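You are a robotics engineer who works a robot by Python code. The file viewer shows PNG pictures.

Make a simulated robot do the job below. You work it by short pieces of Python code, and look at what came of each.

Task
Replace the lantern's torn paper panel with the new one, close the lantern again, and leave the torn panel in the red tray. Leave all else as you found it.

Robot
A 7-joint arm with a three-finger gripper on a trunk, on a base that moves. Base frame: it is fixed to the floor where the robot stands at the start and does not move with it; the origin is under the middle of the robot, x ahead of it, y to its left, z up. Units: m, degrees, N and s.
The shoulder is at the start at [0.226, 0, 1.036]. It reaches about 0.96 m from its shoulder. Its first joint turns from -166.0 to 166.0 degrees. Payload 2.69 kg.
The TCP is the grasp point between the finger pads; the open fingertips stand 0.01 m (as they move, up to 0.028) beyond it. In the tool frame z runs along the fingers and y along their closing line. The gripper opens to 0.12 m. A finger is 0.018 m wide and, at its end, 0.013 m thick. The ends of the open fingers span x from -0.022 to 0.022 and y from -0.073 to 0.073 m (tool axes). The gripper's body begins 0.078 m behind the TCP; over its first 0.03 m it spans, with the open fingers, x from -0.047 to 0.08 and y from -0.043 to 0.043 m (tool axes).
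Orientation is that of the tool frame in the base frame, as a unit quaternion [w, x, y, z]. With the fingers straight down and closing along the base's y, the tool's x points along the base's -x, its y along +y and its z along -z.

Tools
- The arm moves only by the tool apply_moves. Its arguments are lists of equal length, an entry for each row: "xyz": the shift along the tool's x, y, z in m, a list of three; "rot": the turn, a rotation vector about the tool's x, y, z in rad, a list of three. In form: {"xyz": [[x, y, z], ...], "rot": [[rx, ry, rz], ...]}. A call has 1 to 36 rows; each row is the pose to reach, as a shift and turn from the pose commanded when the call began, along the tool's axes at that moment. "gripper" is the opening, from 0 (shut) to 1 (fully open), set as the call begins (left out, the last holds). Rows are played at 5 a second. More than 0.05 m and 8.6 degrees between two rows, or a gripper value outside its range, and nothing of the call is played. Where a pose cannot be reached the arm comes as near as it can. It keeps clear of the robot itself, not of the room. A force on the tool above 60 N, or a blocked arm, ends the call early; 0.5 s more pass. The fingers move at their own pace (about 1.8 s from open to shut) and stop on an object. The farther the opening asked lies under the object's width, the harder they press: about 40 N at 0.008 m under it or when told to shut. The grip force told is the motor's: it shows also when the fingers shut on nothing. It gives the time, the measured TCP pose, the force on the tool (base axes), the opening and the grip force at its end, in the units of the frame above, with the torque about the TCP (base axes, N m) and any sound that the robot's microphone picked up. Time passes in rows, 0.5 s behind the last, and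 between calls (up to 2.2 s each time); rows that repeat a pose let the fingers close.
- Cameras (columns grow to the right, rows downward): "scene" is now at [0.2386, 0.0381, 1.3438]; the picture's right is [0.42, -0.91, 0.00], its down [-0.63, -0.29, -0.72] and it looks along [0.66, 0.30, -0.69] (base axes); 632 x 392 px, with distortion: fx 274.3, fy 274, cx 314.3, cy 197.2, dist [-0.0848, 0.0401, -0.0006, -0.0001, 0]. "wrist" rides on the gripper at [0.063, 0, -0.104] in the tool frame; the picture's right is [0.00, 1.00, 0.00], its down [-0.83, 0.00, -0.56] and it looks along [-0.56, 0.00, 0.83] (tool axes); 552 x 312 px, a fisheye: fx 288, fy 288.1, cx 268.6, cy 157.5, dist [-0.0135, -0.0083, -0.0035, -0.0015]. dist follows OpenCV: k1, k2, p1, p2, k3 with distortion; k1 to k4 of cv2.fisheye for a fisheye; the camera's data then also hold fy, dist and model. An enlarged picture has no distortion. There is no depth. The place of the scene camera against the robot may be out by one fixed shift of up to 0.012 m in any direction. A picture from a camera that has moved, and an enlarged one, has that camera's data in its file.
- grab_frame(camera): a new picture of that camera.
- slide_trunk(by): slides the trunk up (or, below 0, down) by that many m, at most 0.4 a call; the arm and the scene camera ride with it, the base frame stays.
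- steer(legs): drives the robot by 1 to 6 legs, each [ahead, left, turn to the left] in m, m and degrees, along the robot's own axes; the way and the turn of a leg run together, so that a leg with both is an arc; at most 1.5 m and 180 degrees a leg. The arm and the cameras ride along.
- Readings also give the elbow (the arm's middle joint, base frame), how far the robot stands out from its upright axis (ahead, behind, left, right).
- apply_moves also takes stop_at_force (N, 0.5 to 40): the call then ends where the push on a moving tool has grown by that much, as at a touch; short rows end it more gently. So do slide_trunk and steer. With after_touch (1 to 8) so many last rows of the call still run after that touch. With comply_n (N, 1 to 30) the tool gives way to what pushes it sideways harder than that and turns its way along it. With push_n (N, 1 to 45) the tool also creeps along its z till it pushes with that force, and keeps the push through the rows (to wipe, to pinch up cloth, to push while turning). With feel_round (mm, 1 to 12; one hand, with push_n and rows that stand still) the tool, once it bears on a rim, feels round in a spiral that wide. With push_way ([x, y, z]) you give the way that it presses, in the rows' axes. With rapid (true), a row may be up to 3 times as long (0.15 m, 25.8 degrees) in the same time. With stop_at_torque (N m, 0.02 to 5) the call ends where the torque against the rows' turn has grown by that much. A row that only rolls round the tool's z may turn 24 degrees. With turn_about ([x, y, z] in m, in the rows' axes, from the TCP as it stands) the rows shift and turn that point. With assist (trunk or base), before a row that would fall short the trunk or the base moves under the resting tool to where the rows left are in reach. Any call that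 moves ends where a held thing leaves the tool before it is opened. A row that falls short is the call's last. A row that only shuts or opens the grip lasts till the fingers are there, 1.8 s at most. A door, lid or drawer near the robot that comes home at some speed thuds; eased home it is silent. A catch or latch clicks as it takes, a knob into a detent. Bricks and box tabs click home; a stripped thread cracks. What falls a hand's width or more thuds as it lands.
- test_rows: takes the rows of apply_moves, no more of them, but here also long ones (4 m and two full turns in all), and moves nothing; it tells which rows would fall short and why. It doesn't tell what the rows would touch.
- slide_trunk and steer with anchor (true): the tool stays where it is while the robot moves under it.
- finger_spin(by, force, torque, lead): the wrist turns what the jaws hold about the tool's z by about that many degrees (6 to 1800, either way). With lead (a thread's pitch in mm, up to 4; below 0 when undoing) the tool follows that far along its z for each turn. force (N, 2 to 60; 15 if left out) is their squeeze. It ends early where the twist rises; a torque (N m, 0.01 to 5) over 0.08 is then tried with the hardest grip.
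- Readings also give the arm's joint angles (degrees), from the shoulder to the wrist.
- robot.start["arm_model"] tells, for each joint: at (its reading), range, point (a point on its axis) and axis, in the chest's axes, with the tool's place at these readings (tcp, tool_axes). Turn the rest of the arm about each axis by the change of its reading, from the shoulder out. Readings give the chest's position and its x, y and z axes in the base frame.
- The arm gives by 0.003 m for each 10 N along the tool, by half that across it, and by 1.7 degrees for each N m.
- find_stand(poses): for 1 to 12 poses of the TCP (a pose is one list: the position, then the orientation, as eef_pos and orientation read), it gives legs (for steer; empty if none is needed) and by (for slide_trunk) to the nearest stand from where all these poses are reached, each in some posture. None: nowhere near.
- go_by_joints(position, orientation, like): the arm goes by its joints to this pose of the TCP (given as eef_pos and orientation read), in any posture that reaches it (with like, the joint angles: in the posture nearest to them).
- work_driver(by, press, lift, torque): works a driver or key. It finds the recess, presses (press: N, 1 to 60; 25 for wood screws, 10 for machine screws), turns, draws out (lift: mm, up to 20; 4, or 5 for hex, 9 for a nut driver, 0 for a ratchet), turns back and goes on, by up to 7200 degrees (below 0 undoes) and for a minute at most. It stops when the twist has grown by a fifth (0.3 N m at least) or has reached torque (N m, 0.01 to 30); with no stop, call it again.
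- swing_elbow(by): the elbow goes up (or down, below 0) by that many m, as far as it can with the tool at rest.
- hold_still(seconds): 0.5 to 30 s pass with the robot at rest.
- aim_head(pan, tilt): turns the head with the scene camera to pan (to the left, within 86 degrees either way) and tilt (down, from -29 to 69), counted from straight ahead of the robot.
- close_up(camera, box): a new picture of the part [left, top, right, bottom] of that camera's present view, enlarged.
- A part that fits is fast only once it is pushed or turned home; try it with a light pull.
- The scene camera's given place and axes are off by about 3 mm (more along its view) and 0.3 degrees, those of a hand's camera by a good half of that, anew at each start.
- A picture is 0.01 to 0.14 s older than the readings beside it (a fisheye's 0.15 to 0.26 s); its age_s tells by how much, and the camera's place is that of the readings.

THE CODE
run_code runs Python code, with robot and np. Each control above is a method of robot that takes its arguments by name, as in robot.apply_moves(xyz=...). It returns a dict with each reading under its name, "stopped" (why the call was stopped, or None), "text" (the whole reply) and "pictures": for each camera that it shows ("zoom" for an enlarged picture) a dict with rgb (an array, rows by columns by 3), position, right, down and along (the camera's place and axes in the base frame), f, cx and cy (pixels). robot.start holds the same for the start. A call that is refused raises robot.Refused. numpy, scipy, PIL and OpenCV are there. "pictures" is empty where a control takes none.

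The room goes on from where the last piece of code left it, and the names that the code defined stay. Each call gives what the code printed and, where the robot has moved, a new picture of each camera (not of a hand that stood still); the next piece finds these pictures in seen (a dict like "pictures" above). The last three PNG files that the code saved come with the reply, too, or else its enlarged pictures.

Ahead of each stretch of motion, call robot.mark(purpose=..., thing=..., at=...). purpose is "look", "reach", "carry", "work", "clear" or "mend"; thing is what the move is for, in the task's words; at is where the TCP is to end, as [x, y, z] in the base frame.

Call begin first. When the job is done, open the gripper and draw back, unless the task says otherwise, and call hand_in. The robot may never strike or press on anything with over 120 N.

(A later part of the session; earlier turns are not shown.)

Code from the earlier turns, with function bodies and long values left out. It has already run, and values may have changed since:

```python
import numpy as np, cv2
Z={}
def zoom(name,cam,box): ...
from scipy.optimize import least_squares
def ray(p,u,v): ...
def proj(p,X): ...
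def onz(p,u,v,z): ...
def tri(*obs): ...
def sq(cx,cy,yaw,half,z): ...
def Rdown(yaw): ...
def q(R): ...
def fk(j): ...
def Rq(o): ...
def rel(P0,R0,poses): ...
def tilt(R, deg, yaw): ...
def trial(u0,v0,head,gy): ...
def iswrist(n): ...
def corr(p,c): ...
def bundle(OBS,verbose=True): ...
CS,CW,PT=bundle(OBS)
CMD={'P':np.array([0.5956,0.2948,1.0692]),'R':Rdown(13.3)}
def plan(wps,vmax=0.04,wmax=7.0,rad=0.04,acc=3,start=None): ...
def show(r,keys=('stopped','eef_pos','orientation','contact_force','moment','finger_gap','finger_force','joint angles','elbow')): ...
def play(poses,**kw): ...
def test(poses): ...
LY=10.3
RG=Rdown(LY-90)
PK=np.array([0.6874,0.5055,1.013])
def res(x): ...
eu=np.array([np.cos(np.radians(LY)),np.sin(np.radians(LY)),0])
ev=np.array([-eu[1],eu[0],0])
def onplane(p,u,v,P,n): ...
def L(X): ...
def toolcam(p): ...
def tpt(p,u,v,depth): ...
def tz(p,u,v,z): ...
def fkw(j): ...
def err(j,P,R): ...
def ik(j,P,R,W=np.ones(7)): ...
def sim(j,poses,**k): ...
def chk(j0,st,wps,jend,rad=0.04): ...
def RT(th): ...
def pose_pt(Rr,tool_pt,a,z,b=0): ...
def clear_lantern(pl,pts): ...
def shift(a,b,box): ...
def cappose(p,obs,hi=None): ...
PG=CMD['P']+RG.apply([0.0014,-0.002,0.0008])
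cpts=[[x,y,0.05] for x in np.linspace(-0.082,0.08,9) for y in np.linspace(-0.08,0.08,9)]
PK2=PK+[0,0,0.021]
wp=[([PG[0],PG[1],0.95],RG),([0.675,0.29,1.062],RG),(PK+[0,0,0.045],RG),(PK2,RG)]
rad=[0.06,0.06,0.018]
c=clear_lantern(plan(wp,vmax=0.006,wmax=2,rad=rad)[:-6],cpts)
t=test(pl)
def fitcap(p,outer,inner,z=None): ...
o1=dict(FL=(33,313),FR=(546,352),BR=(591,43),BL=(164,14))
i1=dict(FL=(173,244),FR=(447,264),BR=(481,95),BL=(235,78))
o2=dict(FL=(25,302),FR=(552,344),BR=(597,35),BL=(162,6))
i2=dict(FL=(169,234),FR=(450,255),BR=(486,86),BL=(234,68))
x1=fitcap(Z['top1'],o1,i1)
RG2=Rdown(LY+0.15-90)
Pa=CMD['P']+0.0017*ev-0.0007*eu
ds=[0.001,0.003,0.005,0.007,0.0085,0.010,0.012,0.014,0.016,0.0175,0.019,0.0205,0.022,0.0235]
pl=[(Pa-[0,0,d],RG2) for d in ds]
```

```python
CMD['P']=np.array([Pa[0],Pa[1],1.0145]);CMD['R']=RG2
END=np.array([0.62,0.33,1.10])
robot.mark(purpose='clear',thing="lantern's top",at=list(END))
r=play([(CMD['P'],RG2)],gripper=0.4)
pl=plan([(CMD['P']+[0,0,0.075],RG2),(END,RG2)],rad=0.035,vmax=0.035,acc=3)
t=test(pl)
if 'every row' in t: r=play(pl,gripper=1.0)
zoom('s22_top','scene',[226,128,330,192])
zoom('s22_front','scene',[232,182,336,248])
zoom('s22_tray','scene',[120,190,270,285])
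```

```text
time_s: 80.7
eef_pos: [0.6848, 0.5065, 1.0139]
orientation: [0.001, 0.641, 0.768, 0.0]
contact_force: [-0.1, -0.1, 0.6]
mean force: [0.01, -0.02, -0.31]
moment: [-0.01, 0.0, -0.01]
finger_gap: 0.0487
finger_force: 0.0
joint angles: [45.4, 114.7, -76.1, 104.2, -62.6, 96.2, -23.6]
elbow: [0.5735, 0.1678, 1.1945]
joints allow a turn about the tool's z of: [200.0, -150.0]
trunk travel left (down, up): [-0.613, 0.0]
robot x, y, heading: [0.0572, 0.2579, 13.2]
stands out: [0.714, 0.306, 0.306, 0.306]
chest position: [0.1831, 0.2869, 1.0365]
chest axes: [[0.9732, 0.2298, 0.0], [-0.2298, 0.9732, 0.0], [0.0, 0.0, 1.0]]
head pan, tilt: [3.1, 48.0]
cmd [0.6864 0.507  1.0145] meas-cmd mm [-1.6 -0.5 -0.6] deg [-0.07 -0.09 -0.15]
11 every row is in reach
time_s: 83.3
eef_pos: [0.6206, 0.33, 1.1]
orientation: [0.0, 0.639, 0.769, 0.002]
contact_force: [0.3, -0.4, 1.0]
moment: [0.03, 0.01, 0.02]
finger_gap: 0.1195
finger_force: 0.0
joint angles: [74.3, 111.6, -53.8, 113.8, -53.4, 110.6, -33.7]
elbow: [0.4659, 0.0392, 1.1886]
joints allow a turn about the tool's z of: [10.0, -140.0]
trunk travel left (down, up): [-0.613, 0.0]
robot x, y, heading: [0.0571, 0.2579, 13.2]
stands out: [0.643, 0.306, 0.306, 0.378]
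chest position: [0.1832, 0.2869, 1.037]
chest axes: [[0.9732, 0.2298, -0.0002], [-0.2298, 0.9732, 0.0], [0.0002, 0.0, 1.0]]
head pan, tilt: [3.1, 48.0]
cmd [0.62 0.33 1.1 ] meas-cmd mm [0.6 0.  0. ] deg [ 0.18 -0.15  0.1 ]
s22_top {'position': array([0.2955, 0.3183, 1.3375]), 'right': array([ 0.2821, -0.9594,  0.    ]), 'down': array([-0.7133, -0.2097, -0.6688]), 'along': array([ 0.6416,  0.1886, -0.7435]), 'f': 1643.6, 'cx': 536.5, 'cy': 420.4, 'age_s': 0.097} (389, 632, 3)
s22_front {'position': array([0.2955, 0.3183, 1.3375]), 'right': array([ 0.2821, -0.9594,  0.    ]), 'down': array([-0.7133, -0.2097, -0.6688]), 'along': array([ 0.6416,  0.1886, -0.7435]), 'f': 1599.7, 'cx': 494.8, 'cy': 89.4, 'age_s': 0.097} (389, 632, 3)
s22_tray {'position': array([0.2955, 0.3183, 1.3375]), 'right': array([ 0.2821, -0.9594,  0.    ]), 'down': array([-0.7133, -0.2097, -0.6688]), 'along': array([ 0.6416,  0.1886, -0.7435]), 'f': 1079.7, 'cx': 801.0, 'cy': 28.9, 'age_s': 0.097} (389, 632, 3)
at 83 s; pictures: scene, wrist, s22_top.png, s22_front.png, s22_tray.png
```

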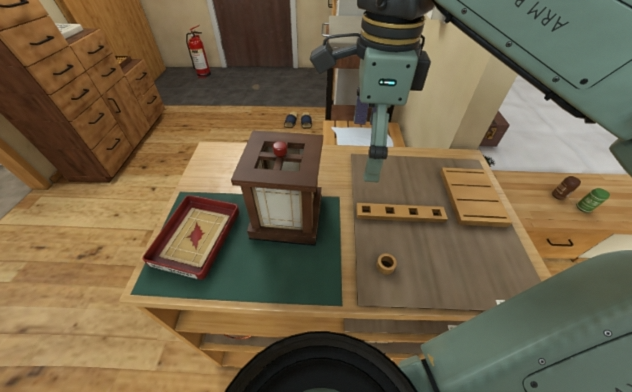

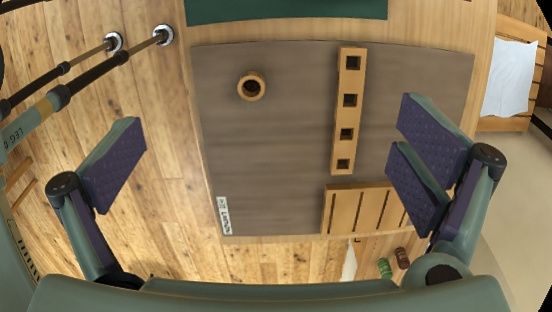

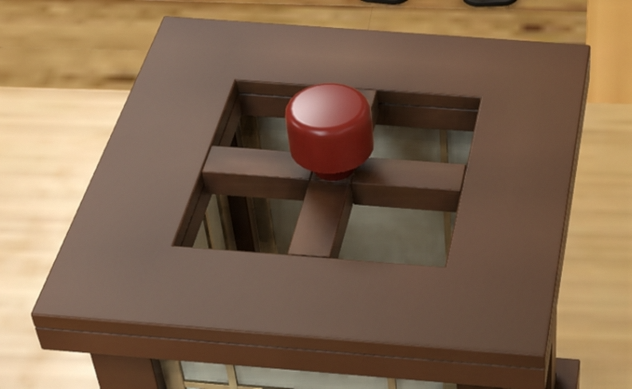

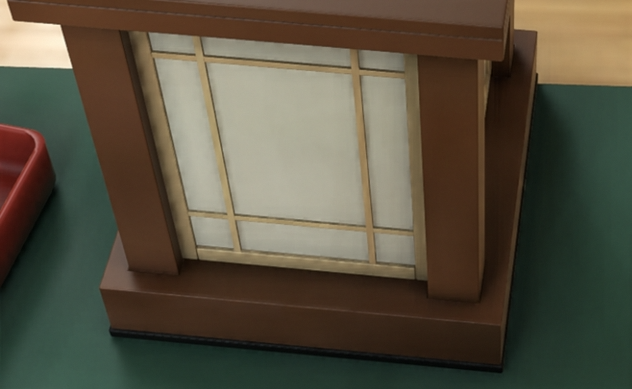

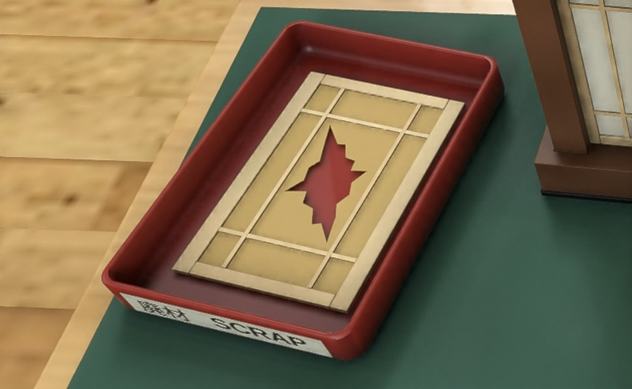

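Request:
hand_in()

```text
Handed in.
```

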